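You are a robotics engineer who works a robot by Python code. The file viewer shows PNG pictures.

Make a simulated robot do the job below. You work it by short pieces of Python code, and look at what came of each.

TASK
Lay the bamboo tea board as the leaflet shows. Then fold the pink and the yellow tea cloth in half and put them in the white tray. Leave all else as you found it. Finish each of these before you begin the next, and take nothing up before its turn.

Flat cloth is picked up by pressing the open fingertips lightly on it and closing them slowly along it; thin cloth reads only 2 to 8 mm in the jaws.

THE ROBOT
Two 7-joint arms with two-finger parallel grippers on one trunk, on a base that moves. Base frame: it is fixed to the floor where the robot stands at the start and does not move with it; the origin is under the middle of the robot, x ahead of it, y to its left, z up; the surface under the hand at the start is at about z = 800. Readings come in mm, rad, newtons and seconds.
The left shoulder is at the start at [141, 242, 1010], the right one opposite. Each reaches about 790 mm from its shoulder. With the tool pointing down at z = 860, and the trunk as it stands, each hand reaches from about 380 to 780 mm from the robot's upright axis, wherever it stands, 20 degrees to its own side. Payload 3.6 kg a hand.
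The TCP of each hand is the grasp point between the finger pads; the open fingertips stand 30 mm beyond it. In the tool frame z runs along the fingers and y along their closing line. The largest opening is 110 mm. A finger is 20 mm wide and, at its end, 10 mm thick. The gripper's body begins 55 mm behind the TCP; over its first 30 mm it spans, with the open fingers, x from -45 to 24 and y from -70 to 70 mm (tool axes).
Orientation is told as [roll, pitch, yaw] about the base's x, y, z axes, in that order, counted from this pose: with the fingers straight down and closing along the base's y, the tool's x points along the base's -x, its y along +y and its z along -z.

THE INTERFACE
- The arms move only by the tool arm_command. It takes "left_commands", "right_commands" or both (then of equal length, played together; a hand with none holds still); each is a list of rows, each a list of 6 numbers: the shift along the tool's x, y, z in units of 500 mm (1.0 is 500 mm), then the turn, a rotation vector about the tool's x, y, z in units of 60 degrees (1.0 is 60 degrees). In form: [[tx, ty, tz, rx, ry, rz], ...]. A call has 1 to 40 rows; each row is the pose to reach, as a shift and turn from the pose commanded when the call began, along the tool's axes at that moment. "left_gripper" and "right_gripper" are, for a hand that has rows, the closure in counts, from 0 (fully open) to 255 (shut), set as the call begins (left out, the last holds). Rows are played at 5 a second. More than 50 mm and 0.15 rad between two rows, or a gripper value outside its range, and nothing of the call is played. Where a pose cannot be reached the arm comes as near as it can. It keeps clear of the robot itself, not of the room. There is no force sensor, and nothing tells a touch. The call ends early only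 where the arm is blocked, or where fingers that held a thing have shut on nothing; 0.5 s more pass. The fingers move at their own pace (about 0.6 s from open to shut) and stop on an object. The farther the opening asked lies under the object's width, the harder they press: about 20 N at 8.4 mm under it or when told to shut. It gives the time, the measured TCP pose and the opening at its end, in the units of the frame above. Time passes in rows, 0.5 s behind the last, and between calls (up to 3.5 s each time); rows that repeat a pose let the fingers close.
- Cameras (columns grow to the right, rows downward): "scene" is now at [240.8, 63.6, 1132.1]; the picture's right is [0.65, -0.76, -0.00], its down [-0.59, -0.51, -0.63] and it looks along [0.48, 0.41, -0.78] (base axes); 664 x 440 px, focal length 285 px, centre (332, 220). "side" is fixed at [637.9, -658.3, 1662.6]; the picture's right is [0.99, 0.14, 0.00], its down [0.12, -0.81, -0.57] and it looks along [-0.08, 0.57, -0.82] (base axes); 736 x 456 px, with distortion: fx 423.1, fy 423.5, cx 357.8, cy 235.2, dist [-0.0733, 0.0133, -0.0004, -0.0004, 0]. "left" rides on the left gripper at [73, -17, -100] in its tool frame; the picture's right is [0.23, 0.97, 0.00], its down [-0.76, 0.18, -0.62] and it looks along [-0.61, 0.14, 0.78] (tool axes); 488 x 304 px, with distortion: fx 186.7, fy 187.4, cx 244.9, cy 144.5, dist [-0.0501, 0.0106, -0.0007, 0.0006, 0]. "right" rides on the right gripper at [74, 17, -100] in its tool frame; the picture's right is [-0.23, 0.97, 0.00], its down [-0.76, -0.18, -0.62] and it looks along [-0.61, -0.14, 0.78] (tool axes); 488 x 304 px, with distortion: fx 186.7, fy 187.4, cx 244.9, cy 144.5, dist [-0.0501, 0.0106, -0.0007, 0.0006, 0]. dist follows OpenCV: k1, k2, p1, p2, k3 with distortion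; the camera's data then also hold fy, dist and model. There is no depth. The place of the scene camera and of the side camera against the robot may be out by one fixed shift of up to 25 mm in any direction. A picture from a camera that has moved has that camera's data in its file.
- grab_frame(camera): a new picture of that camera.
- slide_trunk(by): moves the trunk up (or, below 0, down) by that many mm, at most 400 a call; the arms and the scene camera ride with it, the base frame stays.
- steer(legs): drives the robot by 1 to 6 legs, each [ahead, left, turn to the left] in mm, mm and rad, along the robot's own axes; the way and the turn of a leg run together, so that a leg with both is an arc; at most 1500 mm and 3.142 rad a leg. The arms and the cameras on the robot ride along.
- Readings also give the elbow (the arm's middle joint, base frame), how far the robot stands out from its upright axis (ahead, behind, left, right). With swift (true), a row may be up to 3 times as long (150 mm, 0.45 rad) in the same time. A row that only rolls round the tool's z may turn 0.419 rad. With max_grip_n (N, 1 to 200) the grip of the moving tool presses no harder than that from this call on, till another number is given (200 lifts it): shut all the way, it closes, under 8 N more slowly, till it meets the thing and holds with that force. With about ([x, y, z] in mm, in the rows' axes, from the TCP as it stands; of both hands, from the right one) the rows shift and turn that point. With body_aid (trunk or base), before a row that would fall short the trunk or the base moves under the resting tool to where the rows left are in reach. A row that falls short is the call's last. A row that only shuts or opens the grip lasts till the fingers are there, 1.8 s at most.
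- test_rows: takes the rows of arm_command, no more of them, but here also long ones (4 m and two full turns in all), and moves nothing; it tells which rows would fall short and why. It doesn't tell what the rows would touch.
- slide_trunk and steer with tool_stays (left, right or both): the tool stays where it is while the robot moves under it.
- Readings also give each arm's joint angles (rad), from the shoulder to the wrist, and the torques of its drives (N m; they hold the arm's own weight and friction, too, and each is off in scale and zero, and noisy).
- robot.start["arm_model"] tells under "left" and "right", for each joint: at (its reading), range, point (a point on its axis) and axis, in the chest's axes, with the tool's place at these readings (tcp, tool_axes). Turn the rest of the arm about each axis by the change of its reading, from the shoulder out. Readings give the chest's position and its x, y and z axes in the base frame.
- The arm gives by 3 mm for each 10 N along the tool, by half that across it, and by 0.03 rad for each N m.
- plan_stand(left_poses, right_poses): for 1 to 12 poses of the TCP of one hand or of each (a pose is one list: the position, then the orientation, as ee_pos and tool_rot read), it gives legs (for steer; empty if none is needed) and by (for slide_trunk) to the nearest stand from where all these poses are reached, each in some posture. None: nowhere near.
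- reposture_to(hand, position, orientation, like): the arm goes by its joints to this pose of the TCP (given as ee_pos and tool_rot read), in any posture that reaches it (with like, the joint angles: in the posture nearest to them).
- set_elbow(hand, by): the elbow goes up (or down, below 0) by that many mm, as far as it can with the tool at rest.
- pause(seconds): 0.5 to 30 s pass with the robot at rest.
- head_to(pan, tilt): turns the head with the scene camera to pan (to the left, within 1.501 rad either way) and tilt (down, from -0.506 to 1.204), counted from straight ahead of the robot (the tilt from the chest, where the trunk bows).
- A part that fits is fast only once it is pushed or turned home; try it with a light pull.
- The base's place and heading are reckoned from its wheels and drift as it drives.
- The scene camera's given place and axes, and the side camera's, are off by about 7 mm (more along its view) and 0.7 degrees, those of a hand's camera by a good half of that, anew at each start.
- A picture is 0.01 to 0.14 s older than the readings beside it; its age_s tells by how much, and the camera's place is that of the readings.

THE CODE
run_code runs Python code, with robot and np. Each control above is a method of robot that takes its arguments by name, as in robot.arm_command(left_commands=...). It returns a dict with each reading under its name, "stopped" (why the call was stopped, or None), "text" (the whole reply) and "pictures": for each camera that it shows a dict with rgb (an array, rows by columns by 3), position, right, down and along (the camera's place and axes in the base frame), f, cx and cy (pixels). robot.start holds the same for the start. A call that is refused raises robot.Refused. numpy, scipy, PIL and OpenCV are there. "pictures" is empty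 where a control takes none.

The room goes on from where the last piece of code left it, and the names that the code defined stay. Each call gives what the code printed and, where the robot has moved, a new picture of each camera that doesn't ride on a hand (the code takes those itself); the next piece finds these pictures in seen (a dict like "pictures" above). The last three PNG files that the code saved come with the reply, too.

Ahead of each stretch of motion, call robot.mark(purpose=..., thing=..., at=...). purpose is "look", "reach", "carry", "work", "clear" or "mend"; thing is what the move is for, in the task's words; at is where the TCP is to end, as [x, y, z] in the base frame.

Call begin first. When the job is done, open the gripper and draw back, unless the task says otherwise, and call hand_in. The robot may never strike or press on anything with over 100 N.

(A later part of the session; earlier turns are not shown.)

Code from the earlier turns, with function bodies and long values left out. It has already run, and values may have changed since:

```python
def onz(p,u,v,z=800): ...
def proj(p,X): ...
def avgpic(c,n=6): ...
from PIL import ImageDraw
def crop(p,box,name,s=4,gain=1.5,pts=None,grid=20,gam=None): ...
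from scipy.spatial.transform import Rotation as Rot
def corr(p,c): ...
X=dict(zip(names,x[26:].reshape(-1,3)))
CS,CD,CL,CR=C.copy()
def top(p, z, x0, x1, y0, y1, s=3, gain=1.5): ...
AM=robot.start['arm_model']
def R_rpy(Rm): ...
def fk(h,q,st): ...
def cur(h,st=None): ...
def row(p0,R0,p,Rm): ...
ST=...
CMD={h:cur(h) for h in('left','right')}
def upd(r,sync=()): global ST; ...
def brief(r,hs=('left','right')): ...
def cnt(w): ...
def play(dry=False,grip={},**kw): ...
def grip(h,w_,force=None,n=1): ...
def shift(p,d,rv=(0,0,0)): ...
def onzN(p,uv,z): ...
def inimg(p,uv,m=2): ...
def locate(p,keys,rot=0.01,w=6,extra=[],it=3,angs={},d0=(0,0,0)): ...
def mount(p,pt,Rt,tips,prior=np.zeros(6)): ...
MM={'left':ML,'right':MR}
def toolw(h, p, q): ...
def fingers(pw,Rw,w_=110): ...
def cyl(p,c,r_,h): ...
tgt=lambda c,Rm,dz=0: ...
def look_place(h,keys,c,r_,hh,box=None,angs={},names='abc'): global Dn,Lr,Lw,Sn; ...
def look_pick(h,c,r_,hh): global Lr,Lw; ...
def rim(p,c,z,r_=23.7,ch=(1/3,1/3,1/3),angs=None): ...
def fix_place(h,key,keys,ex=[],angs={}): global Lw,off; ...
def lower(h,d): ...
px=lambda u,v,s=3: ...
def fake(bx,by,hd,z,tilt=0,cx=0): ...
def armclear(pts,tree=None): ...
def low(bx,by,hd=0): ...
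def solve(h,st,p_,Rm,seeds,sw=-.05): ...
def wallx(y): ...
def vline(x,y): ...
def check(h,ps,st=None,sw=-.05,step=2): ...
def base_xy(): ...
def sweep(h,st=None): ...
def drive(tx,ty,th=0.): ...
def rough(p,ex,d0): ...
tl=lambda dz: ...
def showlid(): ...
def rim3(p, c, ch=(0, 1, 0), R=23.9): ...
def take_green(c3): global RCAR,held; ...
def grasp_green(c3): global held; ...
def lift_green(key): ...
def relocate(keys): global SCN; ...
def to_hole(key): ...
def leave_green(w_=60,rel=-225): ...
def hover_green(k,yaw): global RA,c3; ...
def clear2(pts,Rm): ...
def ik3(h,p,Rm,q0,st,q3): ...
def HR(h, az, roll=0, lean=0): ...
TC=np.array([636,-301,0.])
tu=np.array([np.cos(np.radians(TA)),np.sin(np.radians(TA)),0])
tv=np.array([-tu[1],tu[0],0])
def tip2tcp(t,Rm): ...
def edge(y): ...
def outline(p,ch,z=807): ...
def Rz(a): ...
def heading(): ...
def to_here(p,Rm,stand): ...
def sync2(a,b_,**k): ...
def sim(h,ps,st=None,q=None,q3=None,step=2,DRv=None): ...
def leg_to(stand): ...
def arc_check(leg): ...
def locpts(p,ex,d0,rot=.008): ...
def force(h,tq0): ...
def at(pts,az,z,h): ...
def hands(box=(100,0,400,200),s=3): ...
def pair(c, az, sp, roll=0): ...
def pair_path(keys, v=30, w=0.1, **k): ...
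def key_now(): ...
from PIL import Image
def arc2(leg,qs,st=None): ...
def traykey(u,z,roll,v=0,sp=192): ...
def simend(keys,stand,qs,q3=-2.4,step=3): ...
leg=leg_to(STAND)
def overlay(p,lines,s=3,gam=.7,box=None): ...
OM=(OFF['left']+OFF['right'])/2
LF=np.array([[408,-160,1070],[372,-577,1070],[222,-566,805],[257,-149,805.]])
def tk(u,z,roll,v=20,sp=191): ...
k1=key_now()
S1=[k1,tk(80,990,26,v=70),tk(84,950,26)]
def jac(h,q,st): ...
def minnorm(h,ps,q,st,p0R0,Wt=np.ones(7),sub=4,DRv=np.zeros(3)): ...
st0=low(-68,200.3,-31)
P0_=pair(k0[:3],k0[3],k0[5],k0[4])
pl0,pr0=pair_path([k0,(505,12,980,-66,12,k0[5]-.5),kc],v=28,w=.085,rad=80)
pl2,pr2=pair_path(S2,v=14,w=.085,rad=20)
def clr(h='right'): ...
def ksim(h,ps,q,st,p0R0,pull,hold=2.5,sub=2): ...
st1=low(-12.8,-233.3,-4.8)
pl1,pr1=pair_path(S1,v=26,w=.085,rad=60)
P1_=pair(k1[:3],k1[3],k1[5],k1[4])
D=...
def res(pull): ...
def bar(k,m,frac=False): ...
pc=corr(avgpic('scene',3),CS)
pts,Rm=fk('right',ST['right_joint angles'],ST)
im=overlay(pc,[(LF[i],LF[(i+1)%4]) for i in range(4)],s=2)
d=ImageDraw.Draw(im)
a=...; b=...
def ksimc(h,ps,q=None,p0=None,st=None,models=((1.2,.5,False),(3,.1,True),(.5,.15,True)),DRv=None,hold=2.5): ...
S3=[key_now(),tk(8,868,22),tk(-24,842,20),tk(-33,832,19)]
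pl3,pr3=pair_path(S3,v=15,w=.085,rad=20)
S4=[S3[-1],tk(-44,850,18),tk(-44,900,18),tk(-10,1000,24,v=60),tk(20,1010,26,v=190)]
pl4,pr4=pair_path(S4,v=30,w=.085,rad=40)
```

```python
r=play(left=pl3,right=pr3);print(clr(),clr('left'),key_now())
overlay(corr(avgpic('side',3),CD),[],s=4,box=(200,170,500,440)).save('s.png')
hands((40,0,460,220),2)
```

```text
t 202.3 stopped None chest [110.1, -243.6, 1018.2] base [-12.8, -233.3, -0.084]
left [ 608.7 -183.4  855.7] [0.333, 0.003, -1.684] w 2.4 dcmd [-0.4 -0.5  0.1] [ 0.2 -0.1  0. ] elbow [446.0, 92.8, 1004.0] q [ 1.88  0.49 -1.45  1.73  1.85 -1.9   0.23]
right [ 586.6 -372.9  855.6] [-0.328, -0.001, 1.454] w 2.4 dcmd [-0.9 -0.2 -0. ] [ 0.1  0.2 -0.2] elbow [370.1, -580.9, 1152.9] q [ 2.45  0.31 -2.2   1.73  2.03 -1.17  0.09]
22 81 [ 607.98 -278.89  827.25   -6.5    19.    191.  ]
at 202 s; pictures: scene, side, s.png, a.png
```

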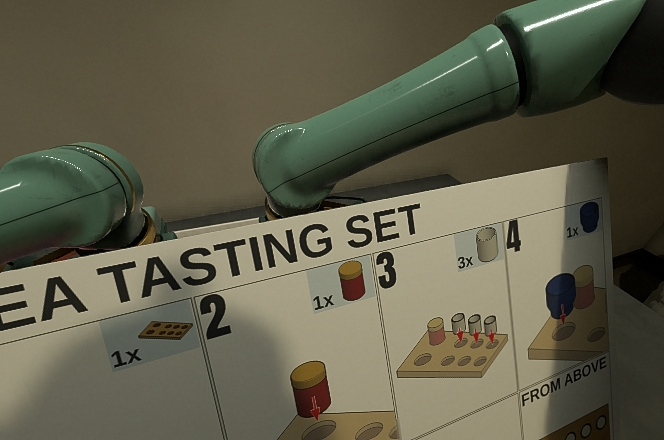

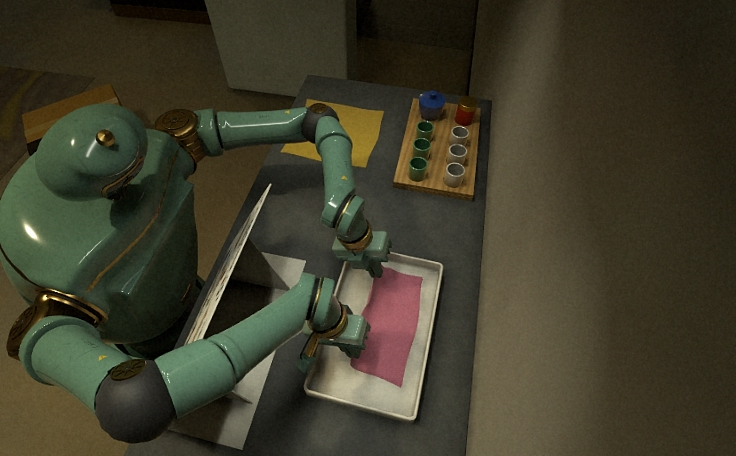

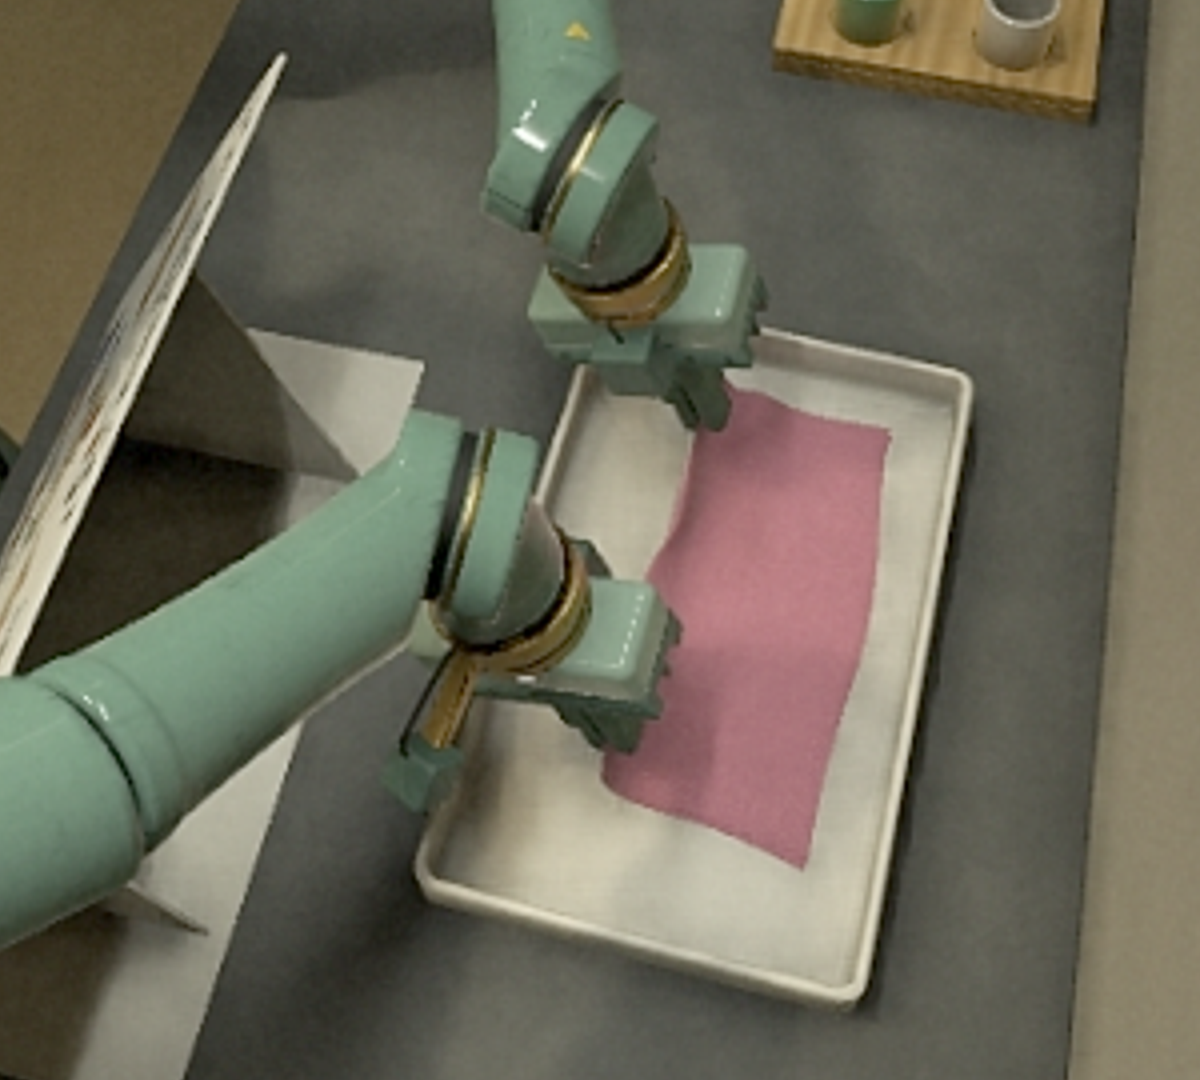

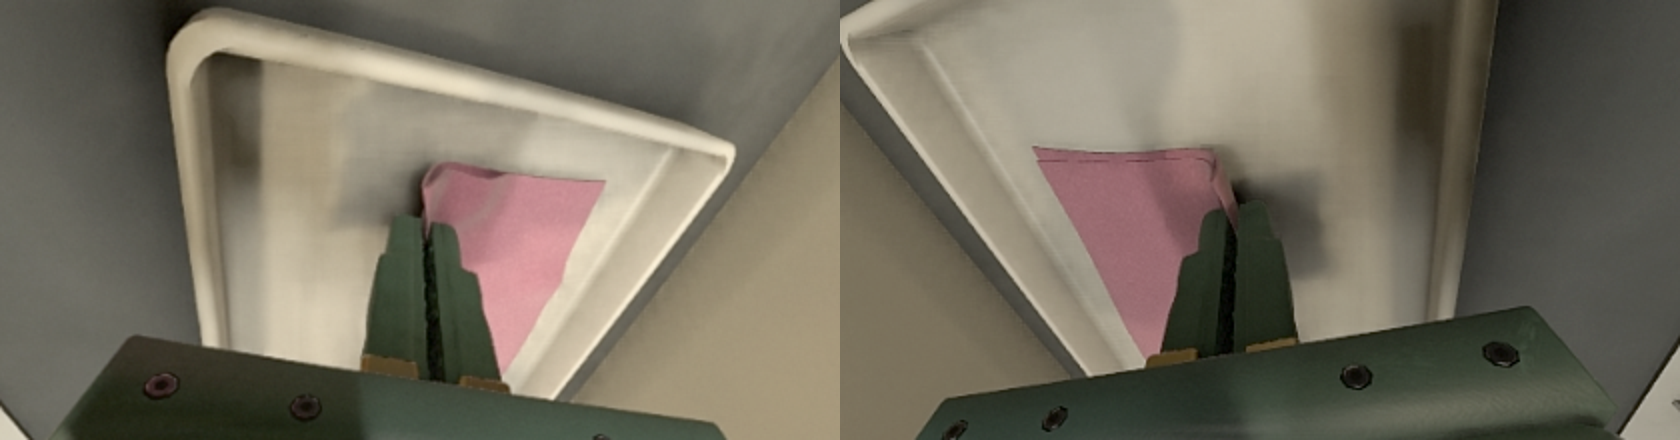

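```python
S4=[key_now(),tk(-45,846,18),tk(-44,900,18),tk(-10,1005,25,v=60),tk(20,1025,28,v=180)]
pl4,pr4=pair_path(S4,v=32,w=.085,rad=40,v0=6)
pl4=[CMD['left']]+pl4;pr4=[CMD['right']]+pr4
ksimc('right',[pr4[0]]*3+pr4)
t=robot.test_rows(left_commands=[row(*CMD['left'],p,Rm) for p,Rm in pl4],right_commands=[row(*CMD['right'],p,Rm) for p,Rm in pr4])['text'];print(t)
if 'every row is in reach' in t:
    robot.mark(purpose='clear',thing='pink tea cloth',at=pr4[-1][0].tolist())
    r=play(left=pl4,right=pr4,grip={'left':30,'right':30},max_grip_n=200);print(clr(),clr('left'),key_now())
    overlay(corr(avgpic('side',4),CD),[],s=4,box=(200,170,500,440)).save('s.png')
    hands((0,0,488,220),2)
```

```text
right [20, 19, 18, 17, 19, 23, 32, 43, 54, 62, 68, 70, 67, 62, 56, 51, 46, 43, 43, 42] [ 2.5  -0.2  -1.88  0.84  2.36 -1.68 -0.03]
right [18, 15, 12, 9, 11, 16, 25, 36, 47, 56, 63, 66, 63, 58, 53, 48, 43, 39, 38, 37] [ 2.47 -0.19 -1.83  0.84  2.32 -1.72 -0.01]
right [19, 18, 16, 13, 15, 20, 27, 36, 45, 52, 58, 60, 57, 51, 46, 41, 36, 33, 32, 31] [ 2.44 -0.19 -1.77  0.84  2.27 -1.76  0.01]
every row is in reach
t 206.2 stopped None chest [110.0, -243.5, 1018.4] base [-12.8, -233.3, -0.084]
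left [ 675.6  -30.1 1047.2] [0.487, 0.005, -1.686] w 30.4 dcmd [ 0.  -0.7  0.5] [ 0.3  0.1 -0.1] elbow [406.8, 160.0, 1078.0] q [ 2.14  0.72 -1.25  1.48  2.08 -2.09 -0.18]
right [ 654.  -219.4 1047.1] [-0.484, 0.002, 1.461] w 30.4 dcmd [ 0.1 -0.2  0.4] [-0.1  0.3  0.2] elbow [368.1, -416.9, 1172.1] q [ 2.51 -0.21 -1.91  0.84  2.4  -1.67 -0.05]
46 180 [ 678.75 -125.92 1020.25   -6.5    28.    191.  ]
at 206 s; pictures: scene, side, s.png, a.png
```

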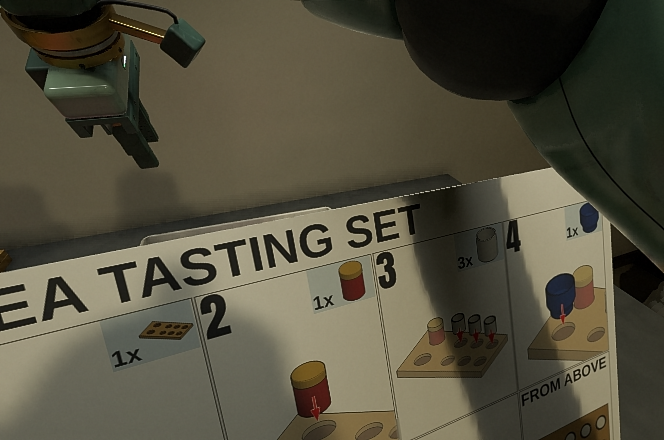

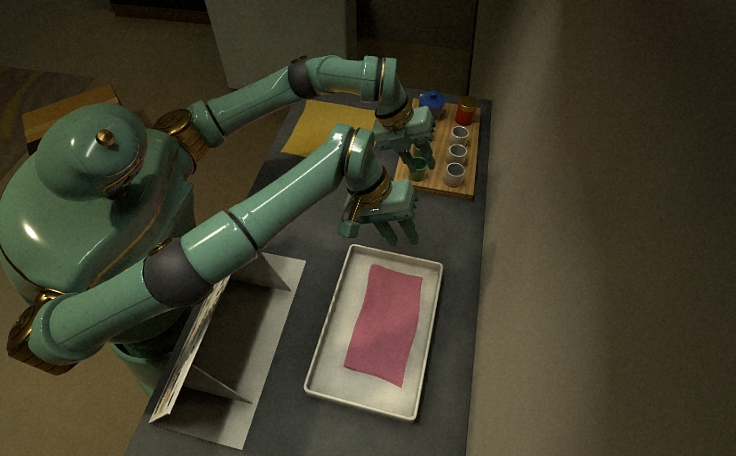

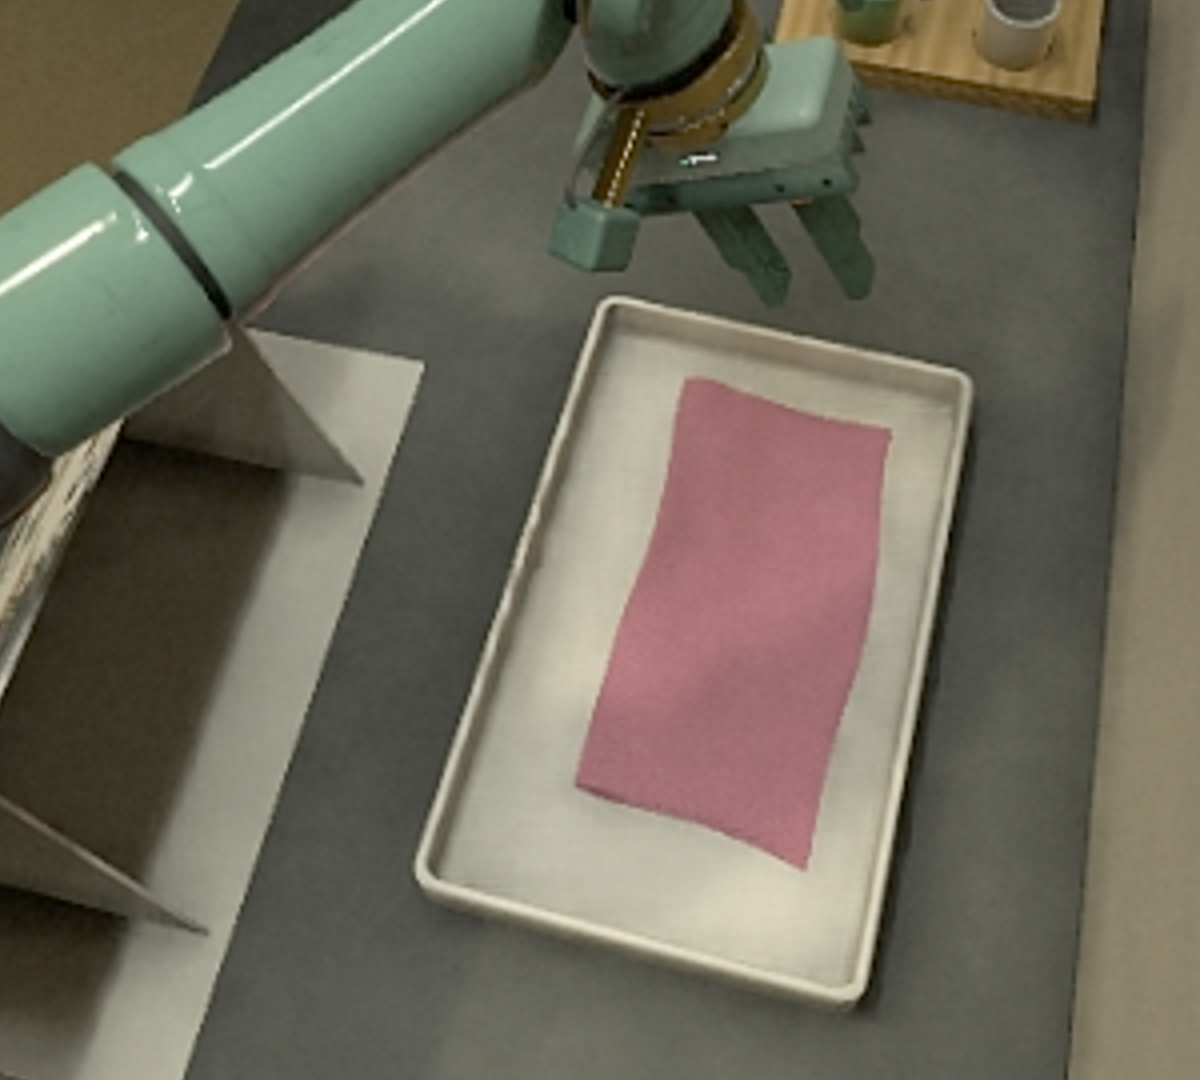

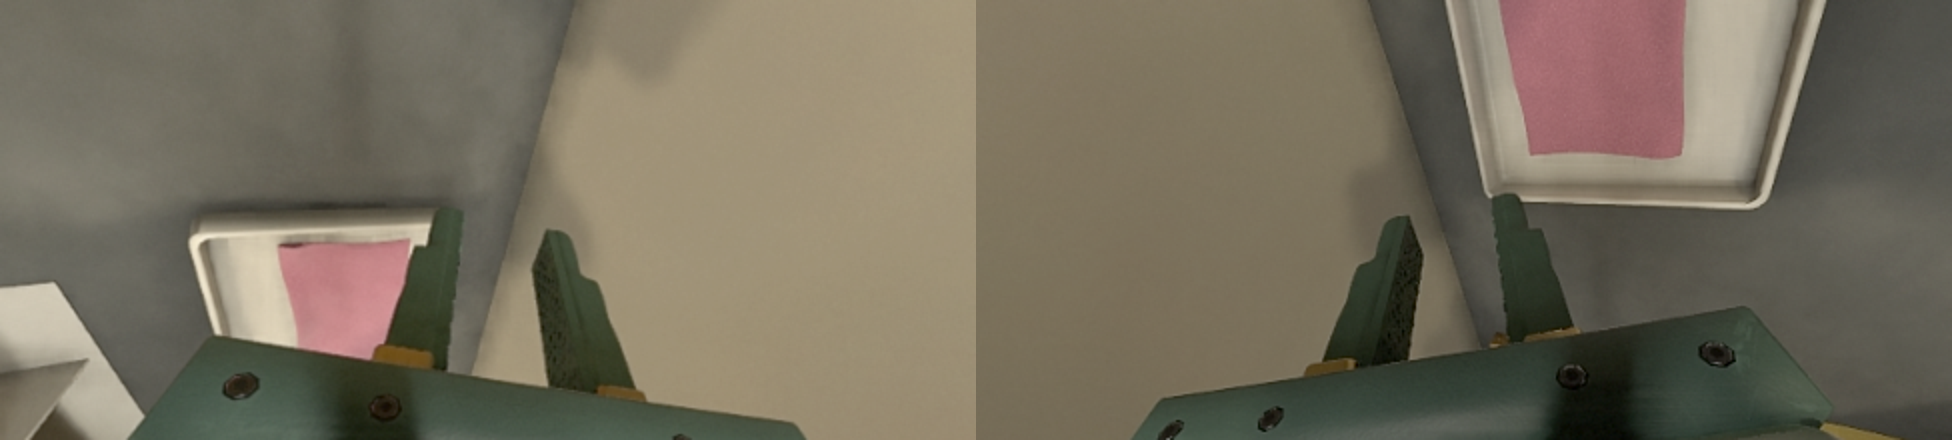

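```python
pd_=corr(avgpic('side'),CD)
im=top(pd_,811,480,800,-520,-80,s=2,gain=1.3);im=im if isinstance(im,Image.Image) else Image.fromarray(np.clip(im,0,255).astype(np.uint8));im.save('t.png')
for n,uv in dict(NL=(685,379),FL=(891,430),FR=(806,869),NR=(575,786)).items():
    P_=onz(pd_,(200+uv[0]/4-.5,170+uv[1]/4-.5),811);print(n,P_,(P_-TC)@tu,(P_-TC)@tv)
print({k:X[k] for k in('yNL','yFL','yFR','yNR')})
DR=np.array([0.,2,0])
YS=(edge(310)-290,310,-5);leg=leg_to(YS);print(YS,leg);arc2(leg,{h:ST[h+'_joint angles'] for h in CMD})
sy=low(*YS)
kk=key_now();c_=Rz(YS[2]-heading())@(np.r_[kk[:2],0]-np.r_[base_xy(),0])+[YS[0],YS[1],0];ky=np.r_[c_[:2],kk[2],kk[3]+YS[2]-heading(),kk[4:]];print(ky)
Py=pair(ky[:3],ky[3],ky[5],ky[4])
a,b=pair_path([ky,(500,325,985,-6.3,8,192),(437,296,935,-6.3,0,192),(437,296,805,-6.3,0,192),(437,296,935,-6.3,0,192),(560,290,1020,-6.3,18,192),(680,250,1030,-6.3,28,192)],v=32,w=.09)
for h,ps in(('left',a),('right',b)):
    qs=ksim(h,ps,ST[h+'_joint angles'],sy,Py[h],bar(1.2,.5));print(h,qs[::4],qs[-1],qs.min(0),qs.max(0),np.linalg.norm(fk(h,qs[-1],sy)[0][-1]-ps[-1][0]))
```

```text
Traceback (most recent call last):
  File "code103", line 4, in <module>
    P_=onz(pd_,(200+uv[0]/4-.5,170+uv[1]/4-.5),811);print(n,P_,(P_-TC)@tu,(P_-TC)@tv)
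  File "code2", line 11, in onz
    o,d=ray(p,u,v); return o+d*(z-o[2])/d[2]
        ~~~^^^^^^^
  File "code2", line 5, in ray
    x,y=cv2.undistortPoints(np.array([[[u,v]]],float),K,np.array(p['dist']))[0,0]
                            ~~~~~~~~^^^^^^^^^^^^^^^^^
ValueError: setting an array element with a sequence. The requested array has an inhomogeneous shape after 3 dimensions. The detected shape was (1, 1, 2) + inhomogeneous part.
at 206 s; pictures: t.png
```

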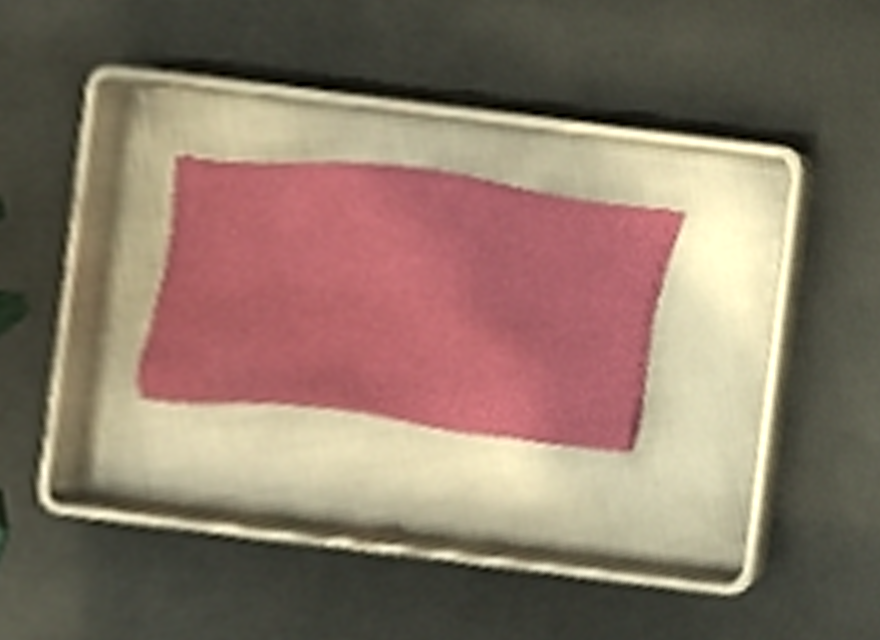

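```python
for n,uv in dict(NL=(685,379),FL=(891,430),FR=(806,869),NR=(575,786)).items():
    P_=onz(pd_,200+uv[0]/4-.5,170+uv[1]/4-.5,811);print(n,P_,(P_-TC)@tu,(P_-TC)@tv)
print({k:X[k] for k in('yNL','yFL','yFR','yNR')})
DR=np.array([0.,2,0])
YS=(edge(310)-290,310,-5);leg=leg_to(YS);print(YS,leg);arc2(leg,{h:ST[h+'_joint angles'] for h in CMD})
sy=low(*YS)
kk=key_now();c_=Rz(YS[2]-heading())@(np.r_[kk[:2],0]-np.r_[base_xy(),0])+[YS[0],YS[1],0];ky=np.r_[c_[:2],kk[2],kk[3]+YS[2]-heading(),kk[4:]];print(ky)
Py=pair(ky[:3],ky[3],ky[5],ky[4])
a,b=pair_path([ky,(500,325,985,-6.3,8,192),(437,296,935,-6.3,0,192),(437,296,805,-6.3,0,192),(437,296,935,-6.3,0,192),(560,290,1020,-6.3,18,192),(680,250,1030,-6.3,28,192)],v=32,w=.09)
for h,ps in(('left',a),('right',b)):
    qs=ksim(h,ps,ST[h+'_joint angles'],sy,Py[h],bar(1.2,.5));print(h,qs[::4],qs[-1],qs.min(0),qs.max(0),np.linalg.norm(fk(h,qs[-1],sy)[0][-1]-ps[-1][0]))
```

```text
NL [ 601.   -150.71  811.  ] -51.792468120232286 145.36130019191077
FL [ 721.77 -168.25  811.  ] 70.18721234968156 141.6078560433108
FR [ 694.   -421.09  811.  ] 71.21837922847041 -112.7487538482264
NR [ 574.95 -395.54  811.  ] -49.956482815794544 -100.8484102518401
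{'yNL': array([324.96, 435.  , 806.76]), 'yFL': array([574.49, 405.98, 807.9 ]), 'yFR': array([548.66, 158.09, 806.95]), 'yNR': array([299.32, 186.65, 806.93])}
(-12.149999999999977, 310, -5) [-45.48900269856623, 539.3074887968282, 0.0]
{'left': [181, 212, 249, 290, 333, 377, 423, 469, 516, 563, 611, 658], 'right': [44, 46, 49, 51, 53, 56, 61, 84, 117, 155, 197, 239]} 
 edge dist, base inset [(243, 92), (248, 88), (252, 84), (256, 79), (260, 75), (264, 71), (269, 67), (273, 63), (277, 59), (281, 54), (285, 50), (289, 46)] 
 [[664, -123, 1048], [664, 25, 1048], [664, 172, 1048], [664, 320, 1048]] [664, 418, 1048]
[ 679.01  415.04 1020.25   -6.69   28.    191.  ]
left [[ 2.15  0.72 -1.26  1.49  2.1  -2.1  -0.16]
 [ 2.26  0.74 -1.39  1.69  2.37 -2.18  0.13]
 [ 2.38  0.68 -1.52  1.91  2.65 -2.14  0.42]
 [ 2.2   0.64 -1.58  2.12  2.48 -1.94  0.52]
 [ 2.25  0.64 -1.57  2.1   2.54 -1.96  0.51]
 [ 2.4   0.58 -1.53  1.83  2.57 -2.09  0.4 ]
 [ 2.31  0.43 -1.43  1.48  2.26 -2.09  0.17]
 [ 2.25  0.31 -1.38  1.25  2.06 -2.02  0.  ]] [ 2.25  0.31 -1.38  1.25  2.06 -2.02  0.  ] [ 2.09  0.31 -1.6   1.25  2.06 -2.19 -0.16] [ 2.4   0.74 -1.26  2.16  2.67 -1.89  0.52] 3.410605131648481e-13
right [[ 2.52 -0.19 -1.9   0.87  2.4  -1.68 -0.03]
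 [ 2.59  0.05 -1.85  1.31  2.49 -1.72  0.15]
 [ 2.62  0.32 -1.8   1.75  2.65 -1.75  0.32]
 [ 2.44  0.45 -1.83  2.05  2.46 -1.61  0.43]
 [ 2.48  0.45 -1.81  2.03  2.53 -1.64  0.42]
 [ 2.58  0.4  -1.74  1.76  2.57 -1.84  0.33]
 [ 2.48  0.35 -1.68  1.44  2.32 -1.87  0.13]
 [ 2.41  0.31 -1.65  1.26  2.16 -1.82 -0.03]] [ 2.41  0.31 -1.65  1.26  2.16 -1.82 -0.03] [ 2.35 -0.19 -1.9   0.87  2.16 -1.88 -0.03] [ 2.62  0.45 -1.65  2.09  2.66 -1.54  0.45] 8.526512829121202e-14
at 206 s; pictures: none, as the robot has not moved
```

```python
robot.mark(purpose='reach',thing='yellow tea cloth',at=[427,200,965])
r=upd(robot.steer(legs=[leg]),sync=['left','right']);brief(r)
yc=lambda a,b:(np.array(X[a])+X[b])/2
mL=yc('yNL','yFL');mR=yc('yNR','yFR');dv=(mL-mR)/np.linalg.norm(mL-mR);azy=np.degrees(np.arctan2(dv[1],dv[0]))-90
PY={'left':mL-28*dv,'right':mR+28*dv};print(PY,azy)
if r['stopped'] is None:
    OFF={'left':np.array([0,3,4.5]),'right':np.array([-1,1,5.])};OM=(OFF['left']+OFF['right'])/2
    cy_=(PY['left']+PY['right'])/2-OM;spy=np.linalg.norm(PY['left']-PY['right'])
    a,b=pair_path([key_now(),(500,325,990,azy,8,spy),(cy_[0],cy_[1],935,azy,0,spy)],v=36,w=.1,rad=80)
    t=robot.test_rows(left_commands=[row(*CMD['left'],p,Rm) for p,Rm in a],right_commands=[row(*CMD['right'],p,Rm) for p,Rm in b])['text'];print(t)
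    if 'every row is in reach' in t:
        r=play(left=a,right=b,grip={'left':50,'right':50})
        YL=[(X[i],X[j]) for i,j in(('yNL','yFL'),('yFL','yFR'),('yFR','yNR'),('yNR','yNL'))]
        PH={h:avgpic(h) for h in('left','right')}
        for h in PH: overlay(shift(corr(PH[h],MM[h]),OFF[h],np.zeros(3)),YL,box=(0,0,488,230)).save(h+'.png')
```

```text
t 209.8 stopped None chest [111.0, 296.5, 1018.2] base [-9.2, 304.9, -0.091]
left [ 677.7  505.7 1047. ] [0.487, 0.005, -1.693] w 30.4 dcmd [0. 0. 0.] [0. 0. 0.] elbow [410.1, 698.0, 1078.0] q [ 2.14  0.72 -1.25  1.48  2.08 -2.09 -0.18]
right [ 655.4  316.5 1047. ] [-0.484, 0.002, 1.454] w 30.4 dcmd [0. 0. 0.] [0. 0. 0.] elbow [368.0, 120.9, 1172.1] q [ 2.51 -0.21 -1.91  0.84  2.4  -1.67 -0.05]
{'left': array([446.84, 392.64, 807.29]), 'right': array([426.88, 200.22, 806.98])} -5.921451713357982
every row is in reach
t 212.9 stopped None chest [110.7, 296.6, 1019.1] base [-9.2, 304.9, -0.091]
left [447.8 391.2 965. ] [0.0, 0.0, -1.675] w 50.4 dcmd [0.5 0.6 0. ] [ 0.  0. -0.] elbow [407.9, 675.8, 1121.9] q [ 2.33  0.64 -1.55  2.06  2.67 -2.02  0.53]
right [426.9 198.8 965.4] [-0.002, 0.003, 1.464] w 50.4 dcmd [-0.5  0.6  0.4] [-0.2 -0.1 -0.2] elbow [334.1, -73.1, 1186.9] q [ 2.57  0.44 -1.81  1.98  2.65 -1.7   0.38]
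at 213 s; pictures: scene, side, left.png, right.png
```

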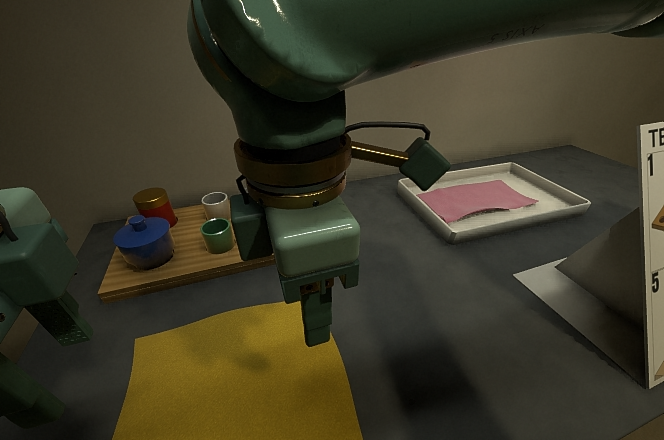

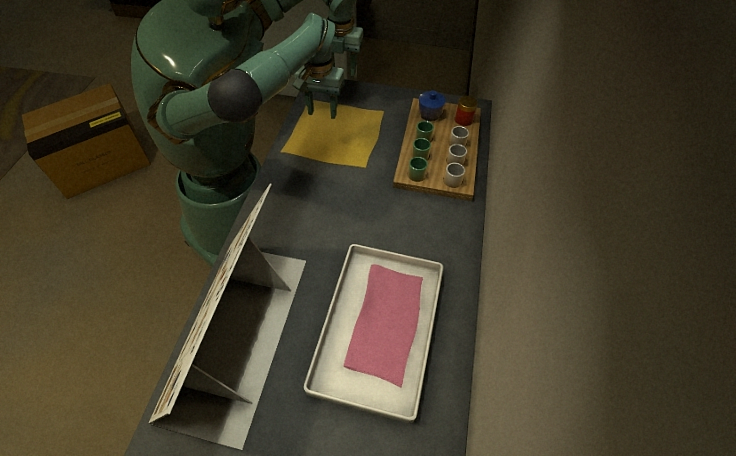

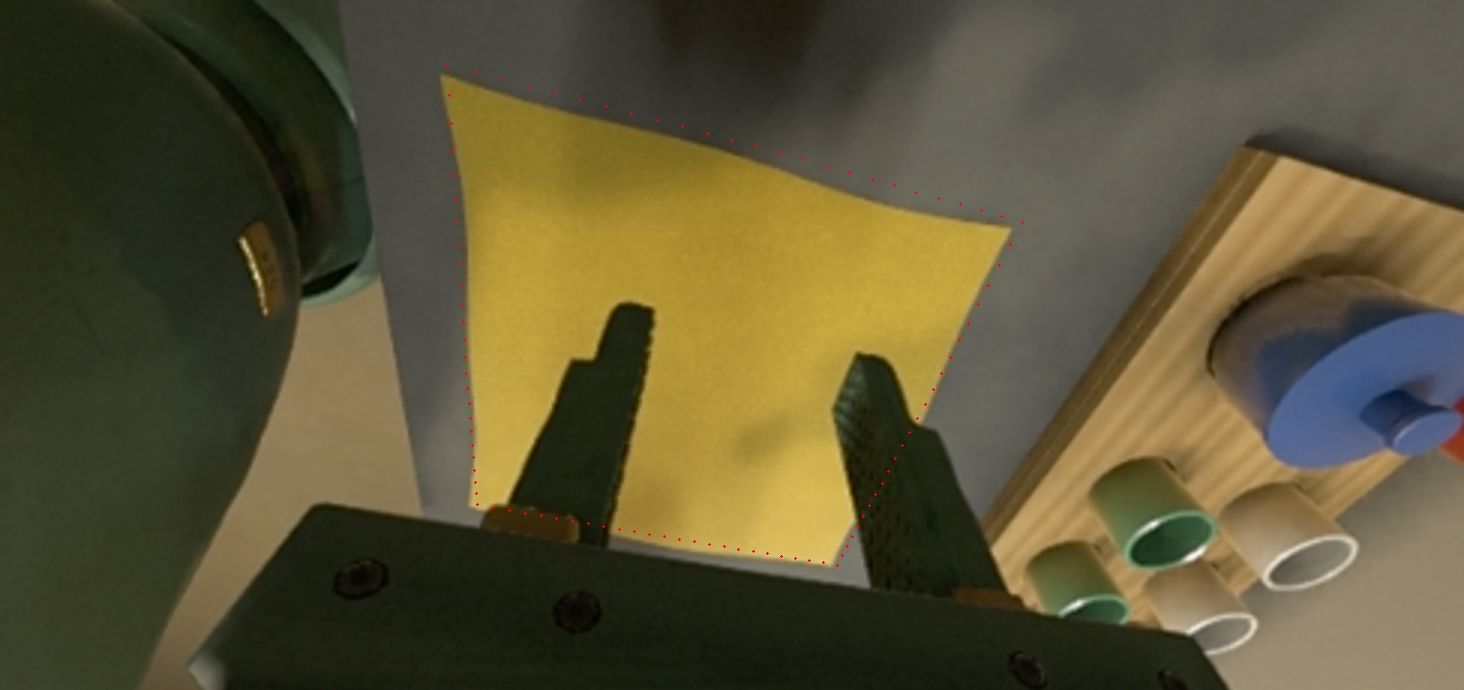

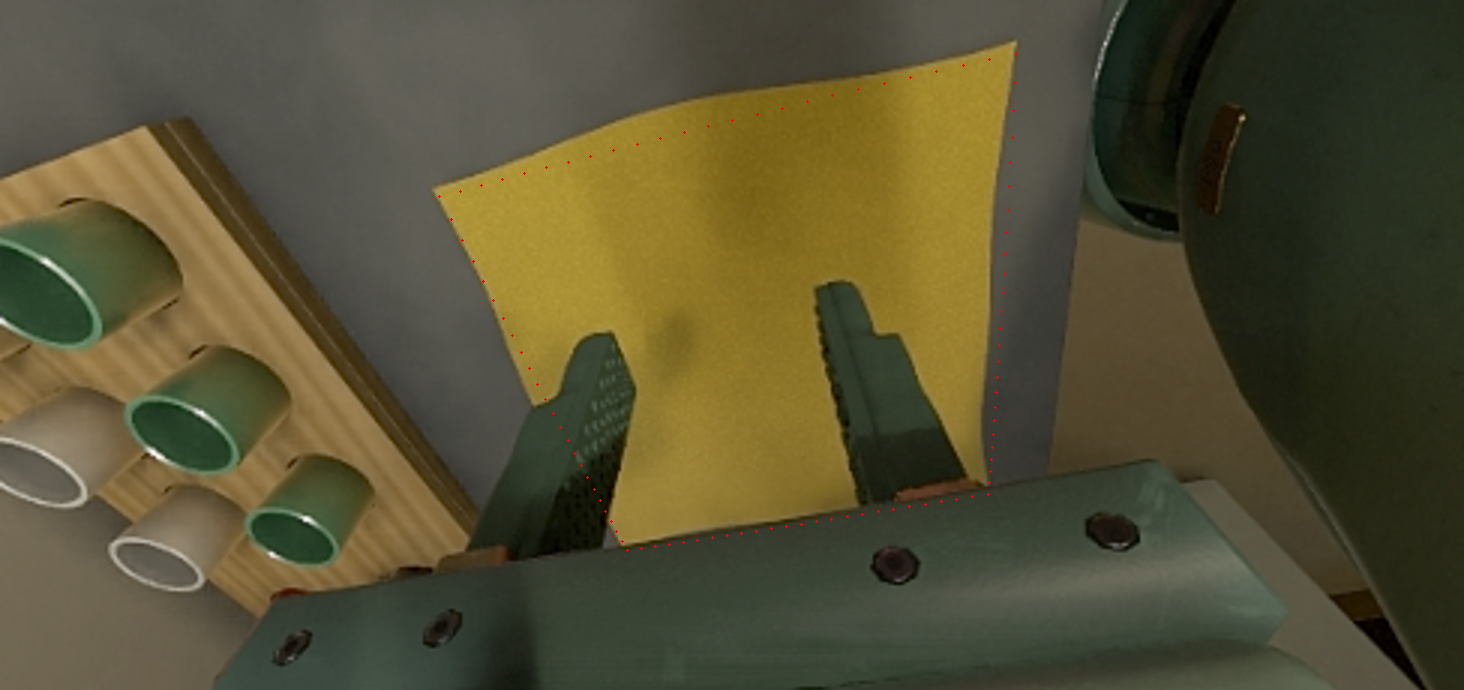

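```python
f3=lambda u,v:np.array([u/3-.5,v/3-.5])
ex={'left':[(X['yNL'],f3(441,73)),(X['yFL'],f3(1011,228)),(X['yFR'],f3(834,566)),(X['yNR'],f3(470,506))],
    'right':[(X['yFR'],f3(432,188)),(X['yNR'],f3(1016,41)),(X['yFL'],f3(623,547)),(X['yNL'],f3(989,484))]}
ims=[]
for h in ex:
    q=locpts(corr(PH[h],MM[h]),ex[h],OFF[h]);pw,Rw=toolw(h,PH[h],q);print(h,pw-cur(h)[0],np.degrees(Rot.from_matrix(Rw@cur(h)[1].T).as_rotvec()))
    OFF[h]=pw+30*Rw[:,2]-(cur(h)[0]+30*cur(h)[1][:,2]);print(OFF[h])
    im=top(q,807,280,600,130,460,s=2,gain=1.2);im=im if isinstance(im,Image.Image) else Image.fromarray(np.clip(im,0,255).astype(np.uint8))
    d=ImageDraw.Draw(im)
    for P_ in PY.values():
        u,v=(460-P_[1])*2,(600-P_[0])*2;d.ellipse([u-4,v-4,u+4,v+4],fill='red')
    for k in('yNL','yFL','yFR','yNR'):
        P_=X[k];u,v=(460-P_[1])*2,(600-P_[0])*2;d.ellipse([u-2,v-2,u+2,v+2],fill='cyan')
    ims.append(np.array(im))
Image.fromarray(np.hstack(ims)).save('t.png')
crop(avgpic('scene'),(385,150,605,260),'c.png',s=6,gam=.8,grid=0)
```

```text
loc [3.11 5.39 5.23] [ 0.08 -0.08  0.04] res 1.9
left [3.3  5.54 5.17] [ 0.08 -0.08  0.04]
[3.34 5.58 5.18]
  loc [1.29 3.48 4.67] [ 0.45  0.48 -0.02] res 1.7
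right [0.52 4.23 4.98] [ 0.45  0.48 -0.02]
[0.27 4.47 4.98]
at 213 s; pictures: t.png, c.png
```

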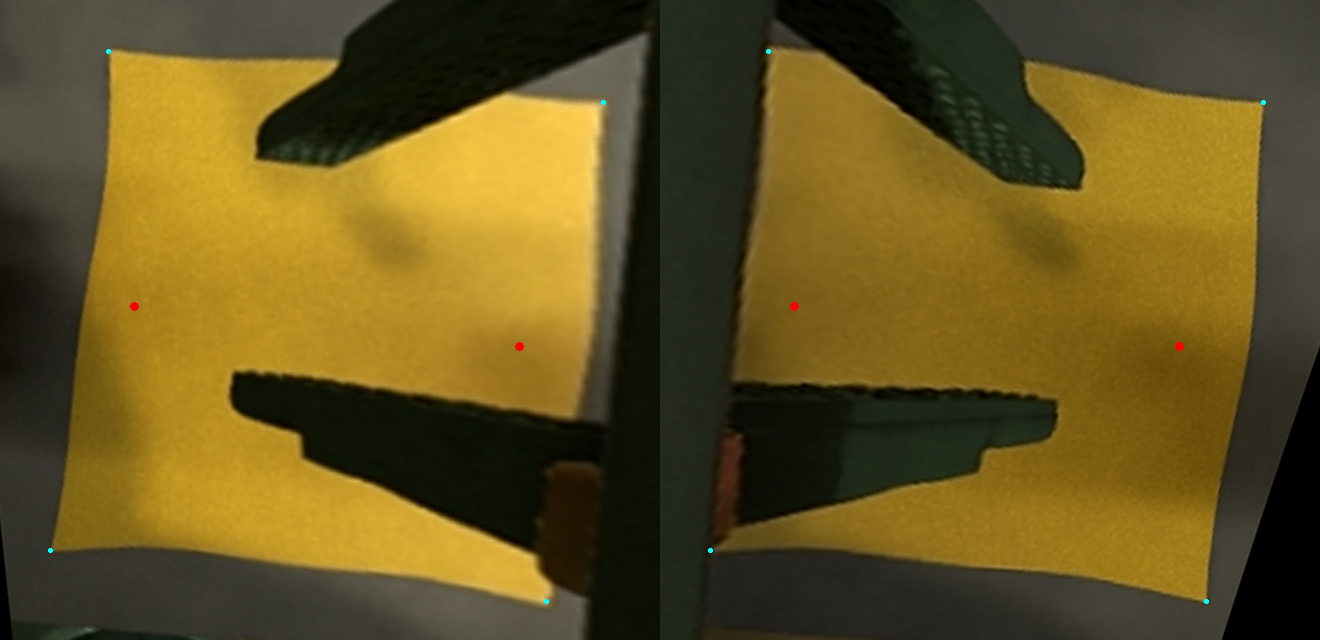

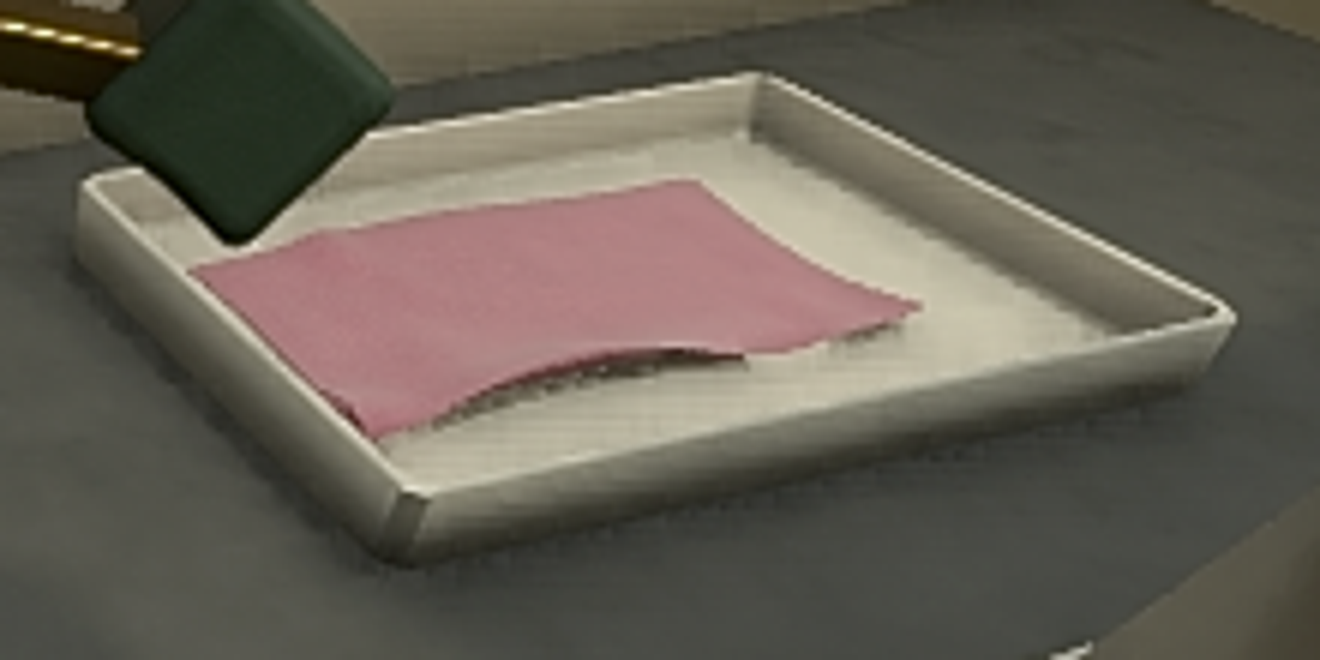

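```python
PY={'left':mL-30*dv+[.5,0,0],'right':mR+24*dv+[.5,0,0]}
robot.mark(purpose='reach',thing='yellow tea cloth',at=at(PY,azy,832,'right')[0].tolist())
a,b=sync2([at(PY,azy,880,'left'),at(PY,azy,838.5,'left')],[at(PY,azy,880,'right'),at(PY,azy,838.5,'right')],v=30,v1=4)
r=play(left=a,right=b)
tq={h:np.array(ST[h+'_joint torques']) for h in CMD}
r=play(left=[at(PY,azy,z,'left') for z in(835,832.3)],right=[at(PY,azy,z,'right') for z in(834.5,831.5)])
for h in CMD: print(h,force(h,tq[h]))
hands()
```

```text
t 214.4 stopped None chest [111.1, 296.4, 1018.1] base [-9.2, 304.9, -0.091]
left [443.5 385.3 838.8] [0.0, 0.002, -1.674] w 50.4 dcmd [-0.3  0.2  0.3] [ 0.1 -0.   0. ] elbow [430.9, 673.8, 1035.0] q [ 2.    0.64 -1.61  2.18  2.24 -1.88  0.56]
right [426.2 192.3 838.5] [-0.002, 0.003, 1.466] w 50.4 dcmd [-0.5  0.5  0. ] [-0.2 -0.1 -0.1] elbow [372.0, -79.1, 1113.9] q [ 2.3   0.44 -1.92  2.11  2.22 -1.49  0.45]
t 215.6 stopped None chest [110.6, 296.3, 1018.2] base [-9.2, 304.9, -0.091]
left [443.7 385.5 834.2] [0.0, 0.002, -1.674] w 50.4 dcmd [-0.1  0.4  1.9] [ 0.1 -0.   0. ] elbow [431.1, 674.0, 1030.8] q [ 1.99  0.64 -1.61  2.18  2.22 -1.87  0.55]
right [425.8 192.6 833.5] [0.003, 0.0, 1.466] w 49.7 dcmd [-0.9  0.8  2. ] [ 0.   0.2 -0.1] elbow [374.0, -79.0, 1110.0] q [ 2.29  0.44 -1.92  2.11  2.21 -1.48  0.45]
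left [ 2.12 -2.76  2.45]
right [-0.83  1.86  4.04]
at 216 s; pictures: scene, side, a.png
```

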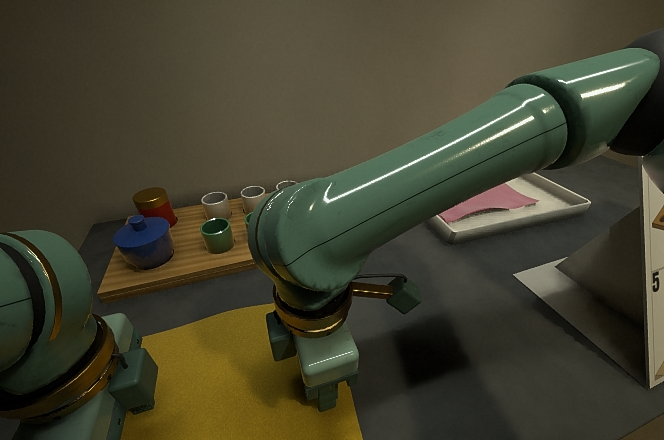

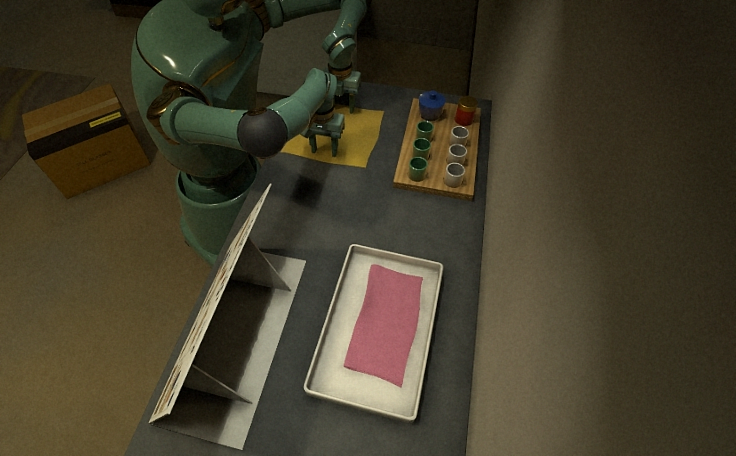

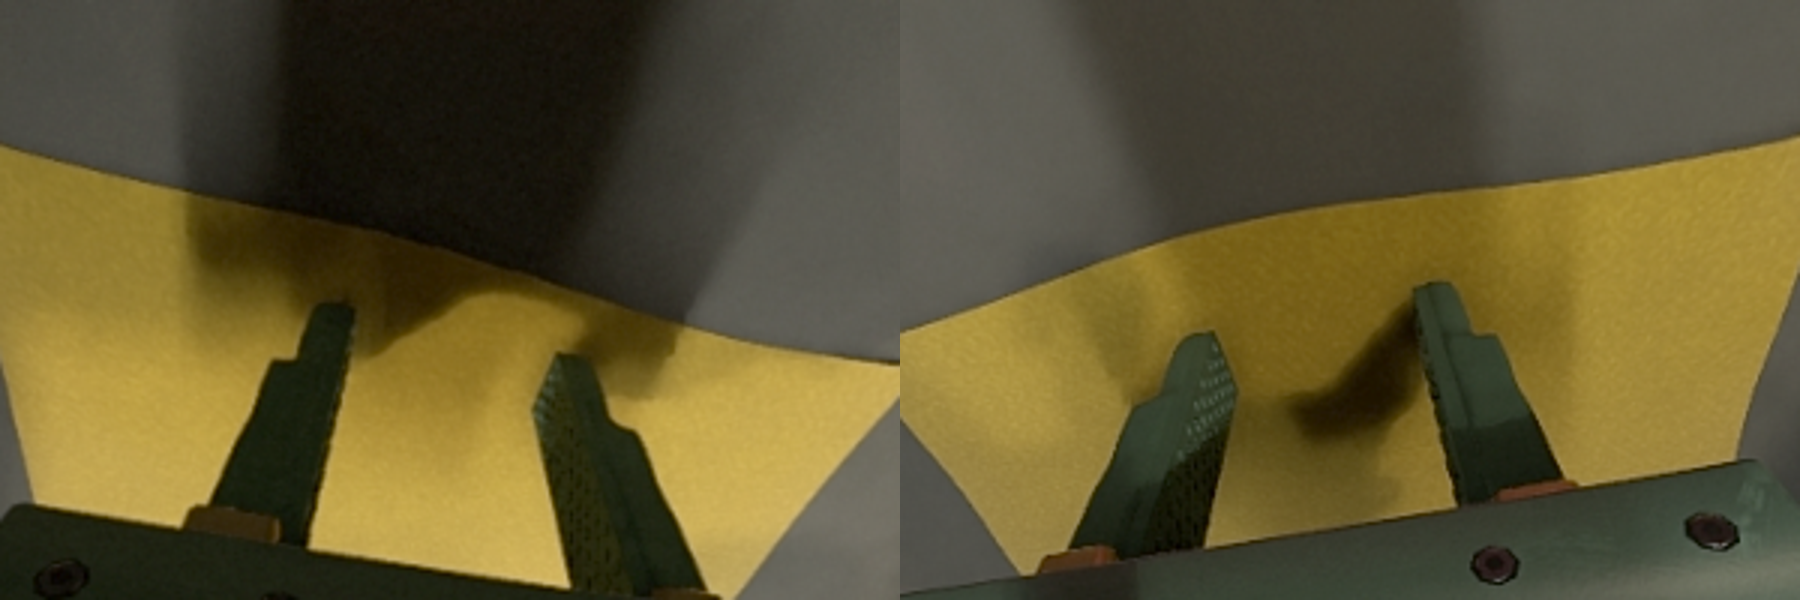

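```python
robot.mark(purpose='work',thing='yellow tea cloth',at=CMD['right'][0].tolist())
r=play(left=[CMD['left']],right=[CMD['right']],grip={'left':0,'right':0},max_grip_n=7.5)
for h in CMD: print(h,force(h,tq[h]))
hands()
crop(avgpic('side',3),(270,70,410,190),'s.png',s=7,gam=.7,grid=0)
```

```text
t 220.0 stopped None chest [110.9, 296.4, 1018.1] base [-9.2, 304.9, -0.091]
left [444.  385.  834.4] [0.0, -0.003, -1.676] w 2.4 dcmd [ 0.2 -0.1  2.1] [-0.2  0.  -0.1] elbow [431.0, 674.9, 1030.9] q [ 1.99  0.64 -1.61  2.18  2.22 -1.87  0.55]
right [426.6 192.4 833.5] [-0.007, -0.002, 1.468] w 2.4 dcmd [-0.1  0.6  2. ] [ 0.1 -0.4  0. ] elbow [373.0, -78.9, 1110.1] q [ 2.29  0.44 -1.92  2.11  2.2  -1.48  0.45]
left [ 1.71 -2.76  3.47]
right [2.09 3.76 2.98]
at 220 s; pictures: scene, side, a.png, s.png
```

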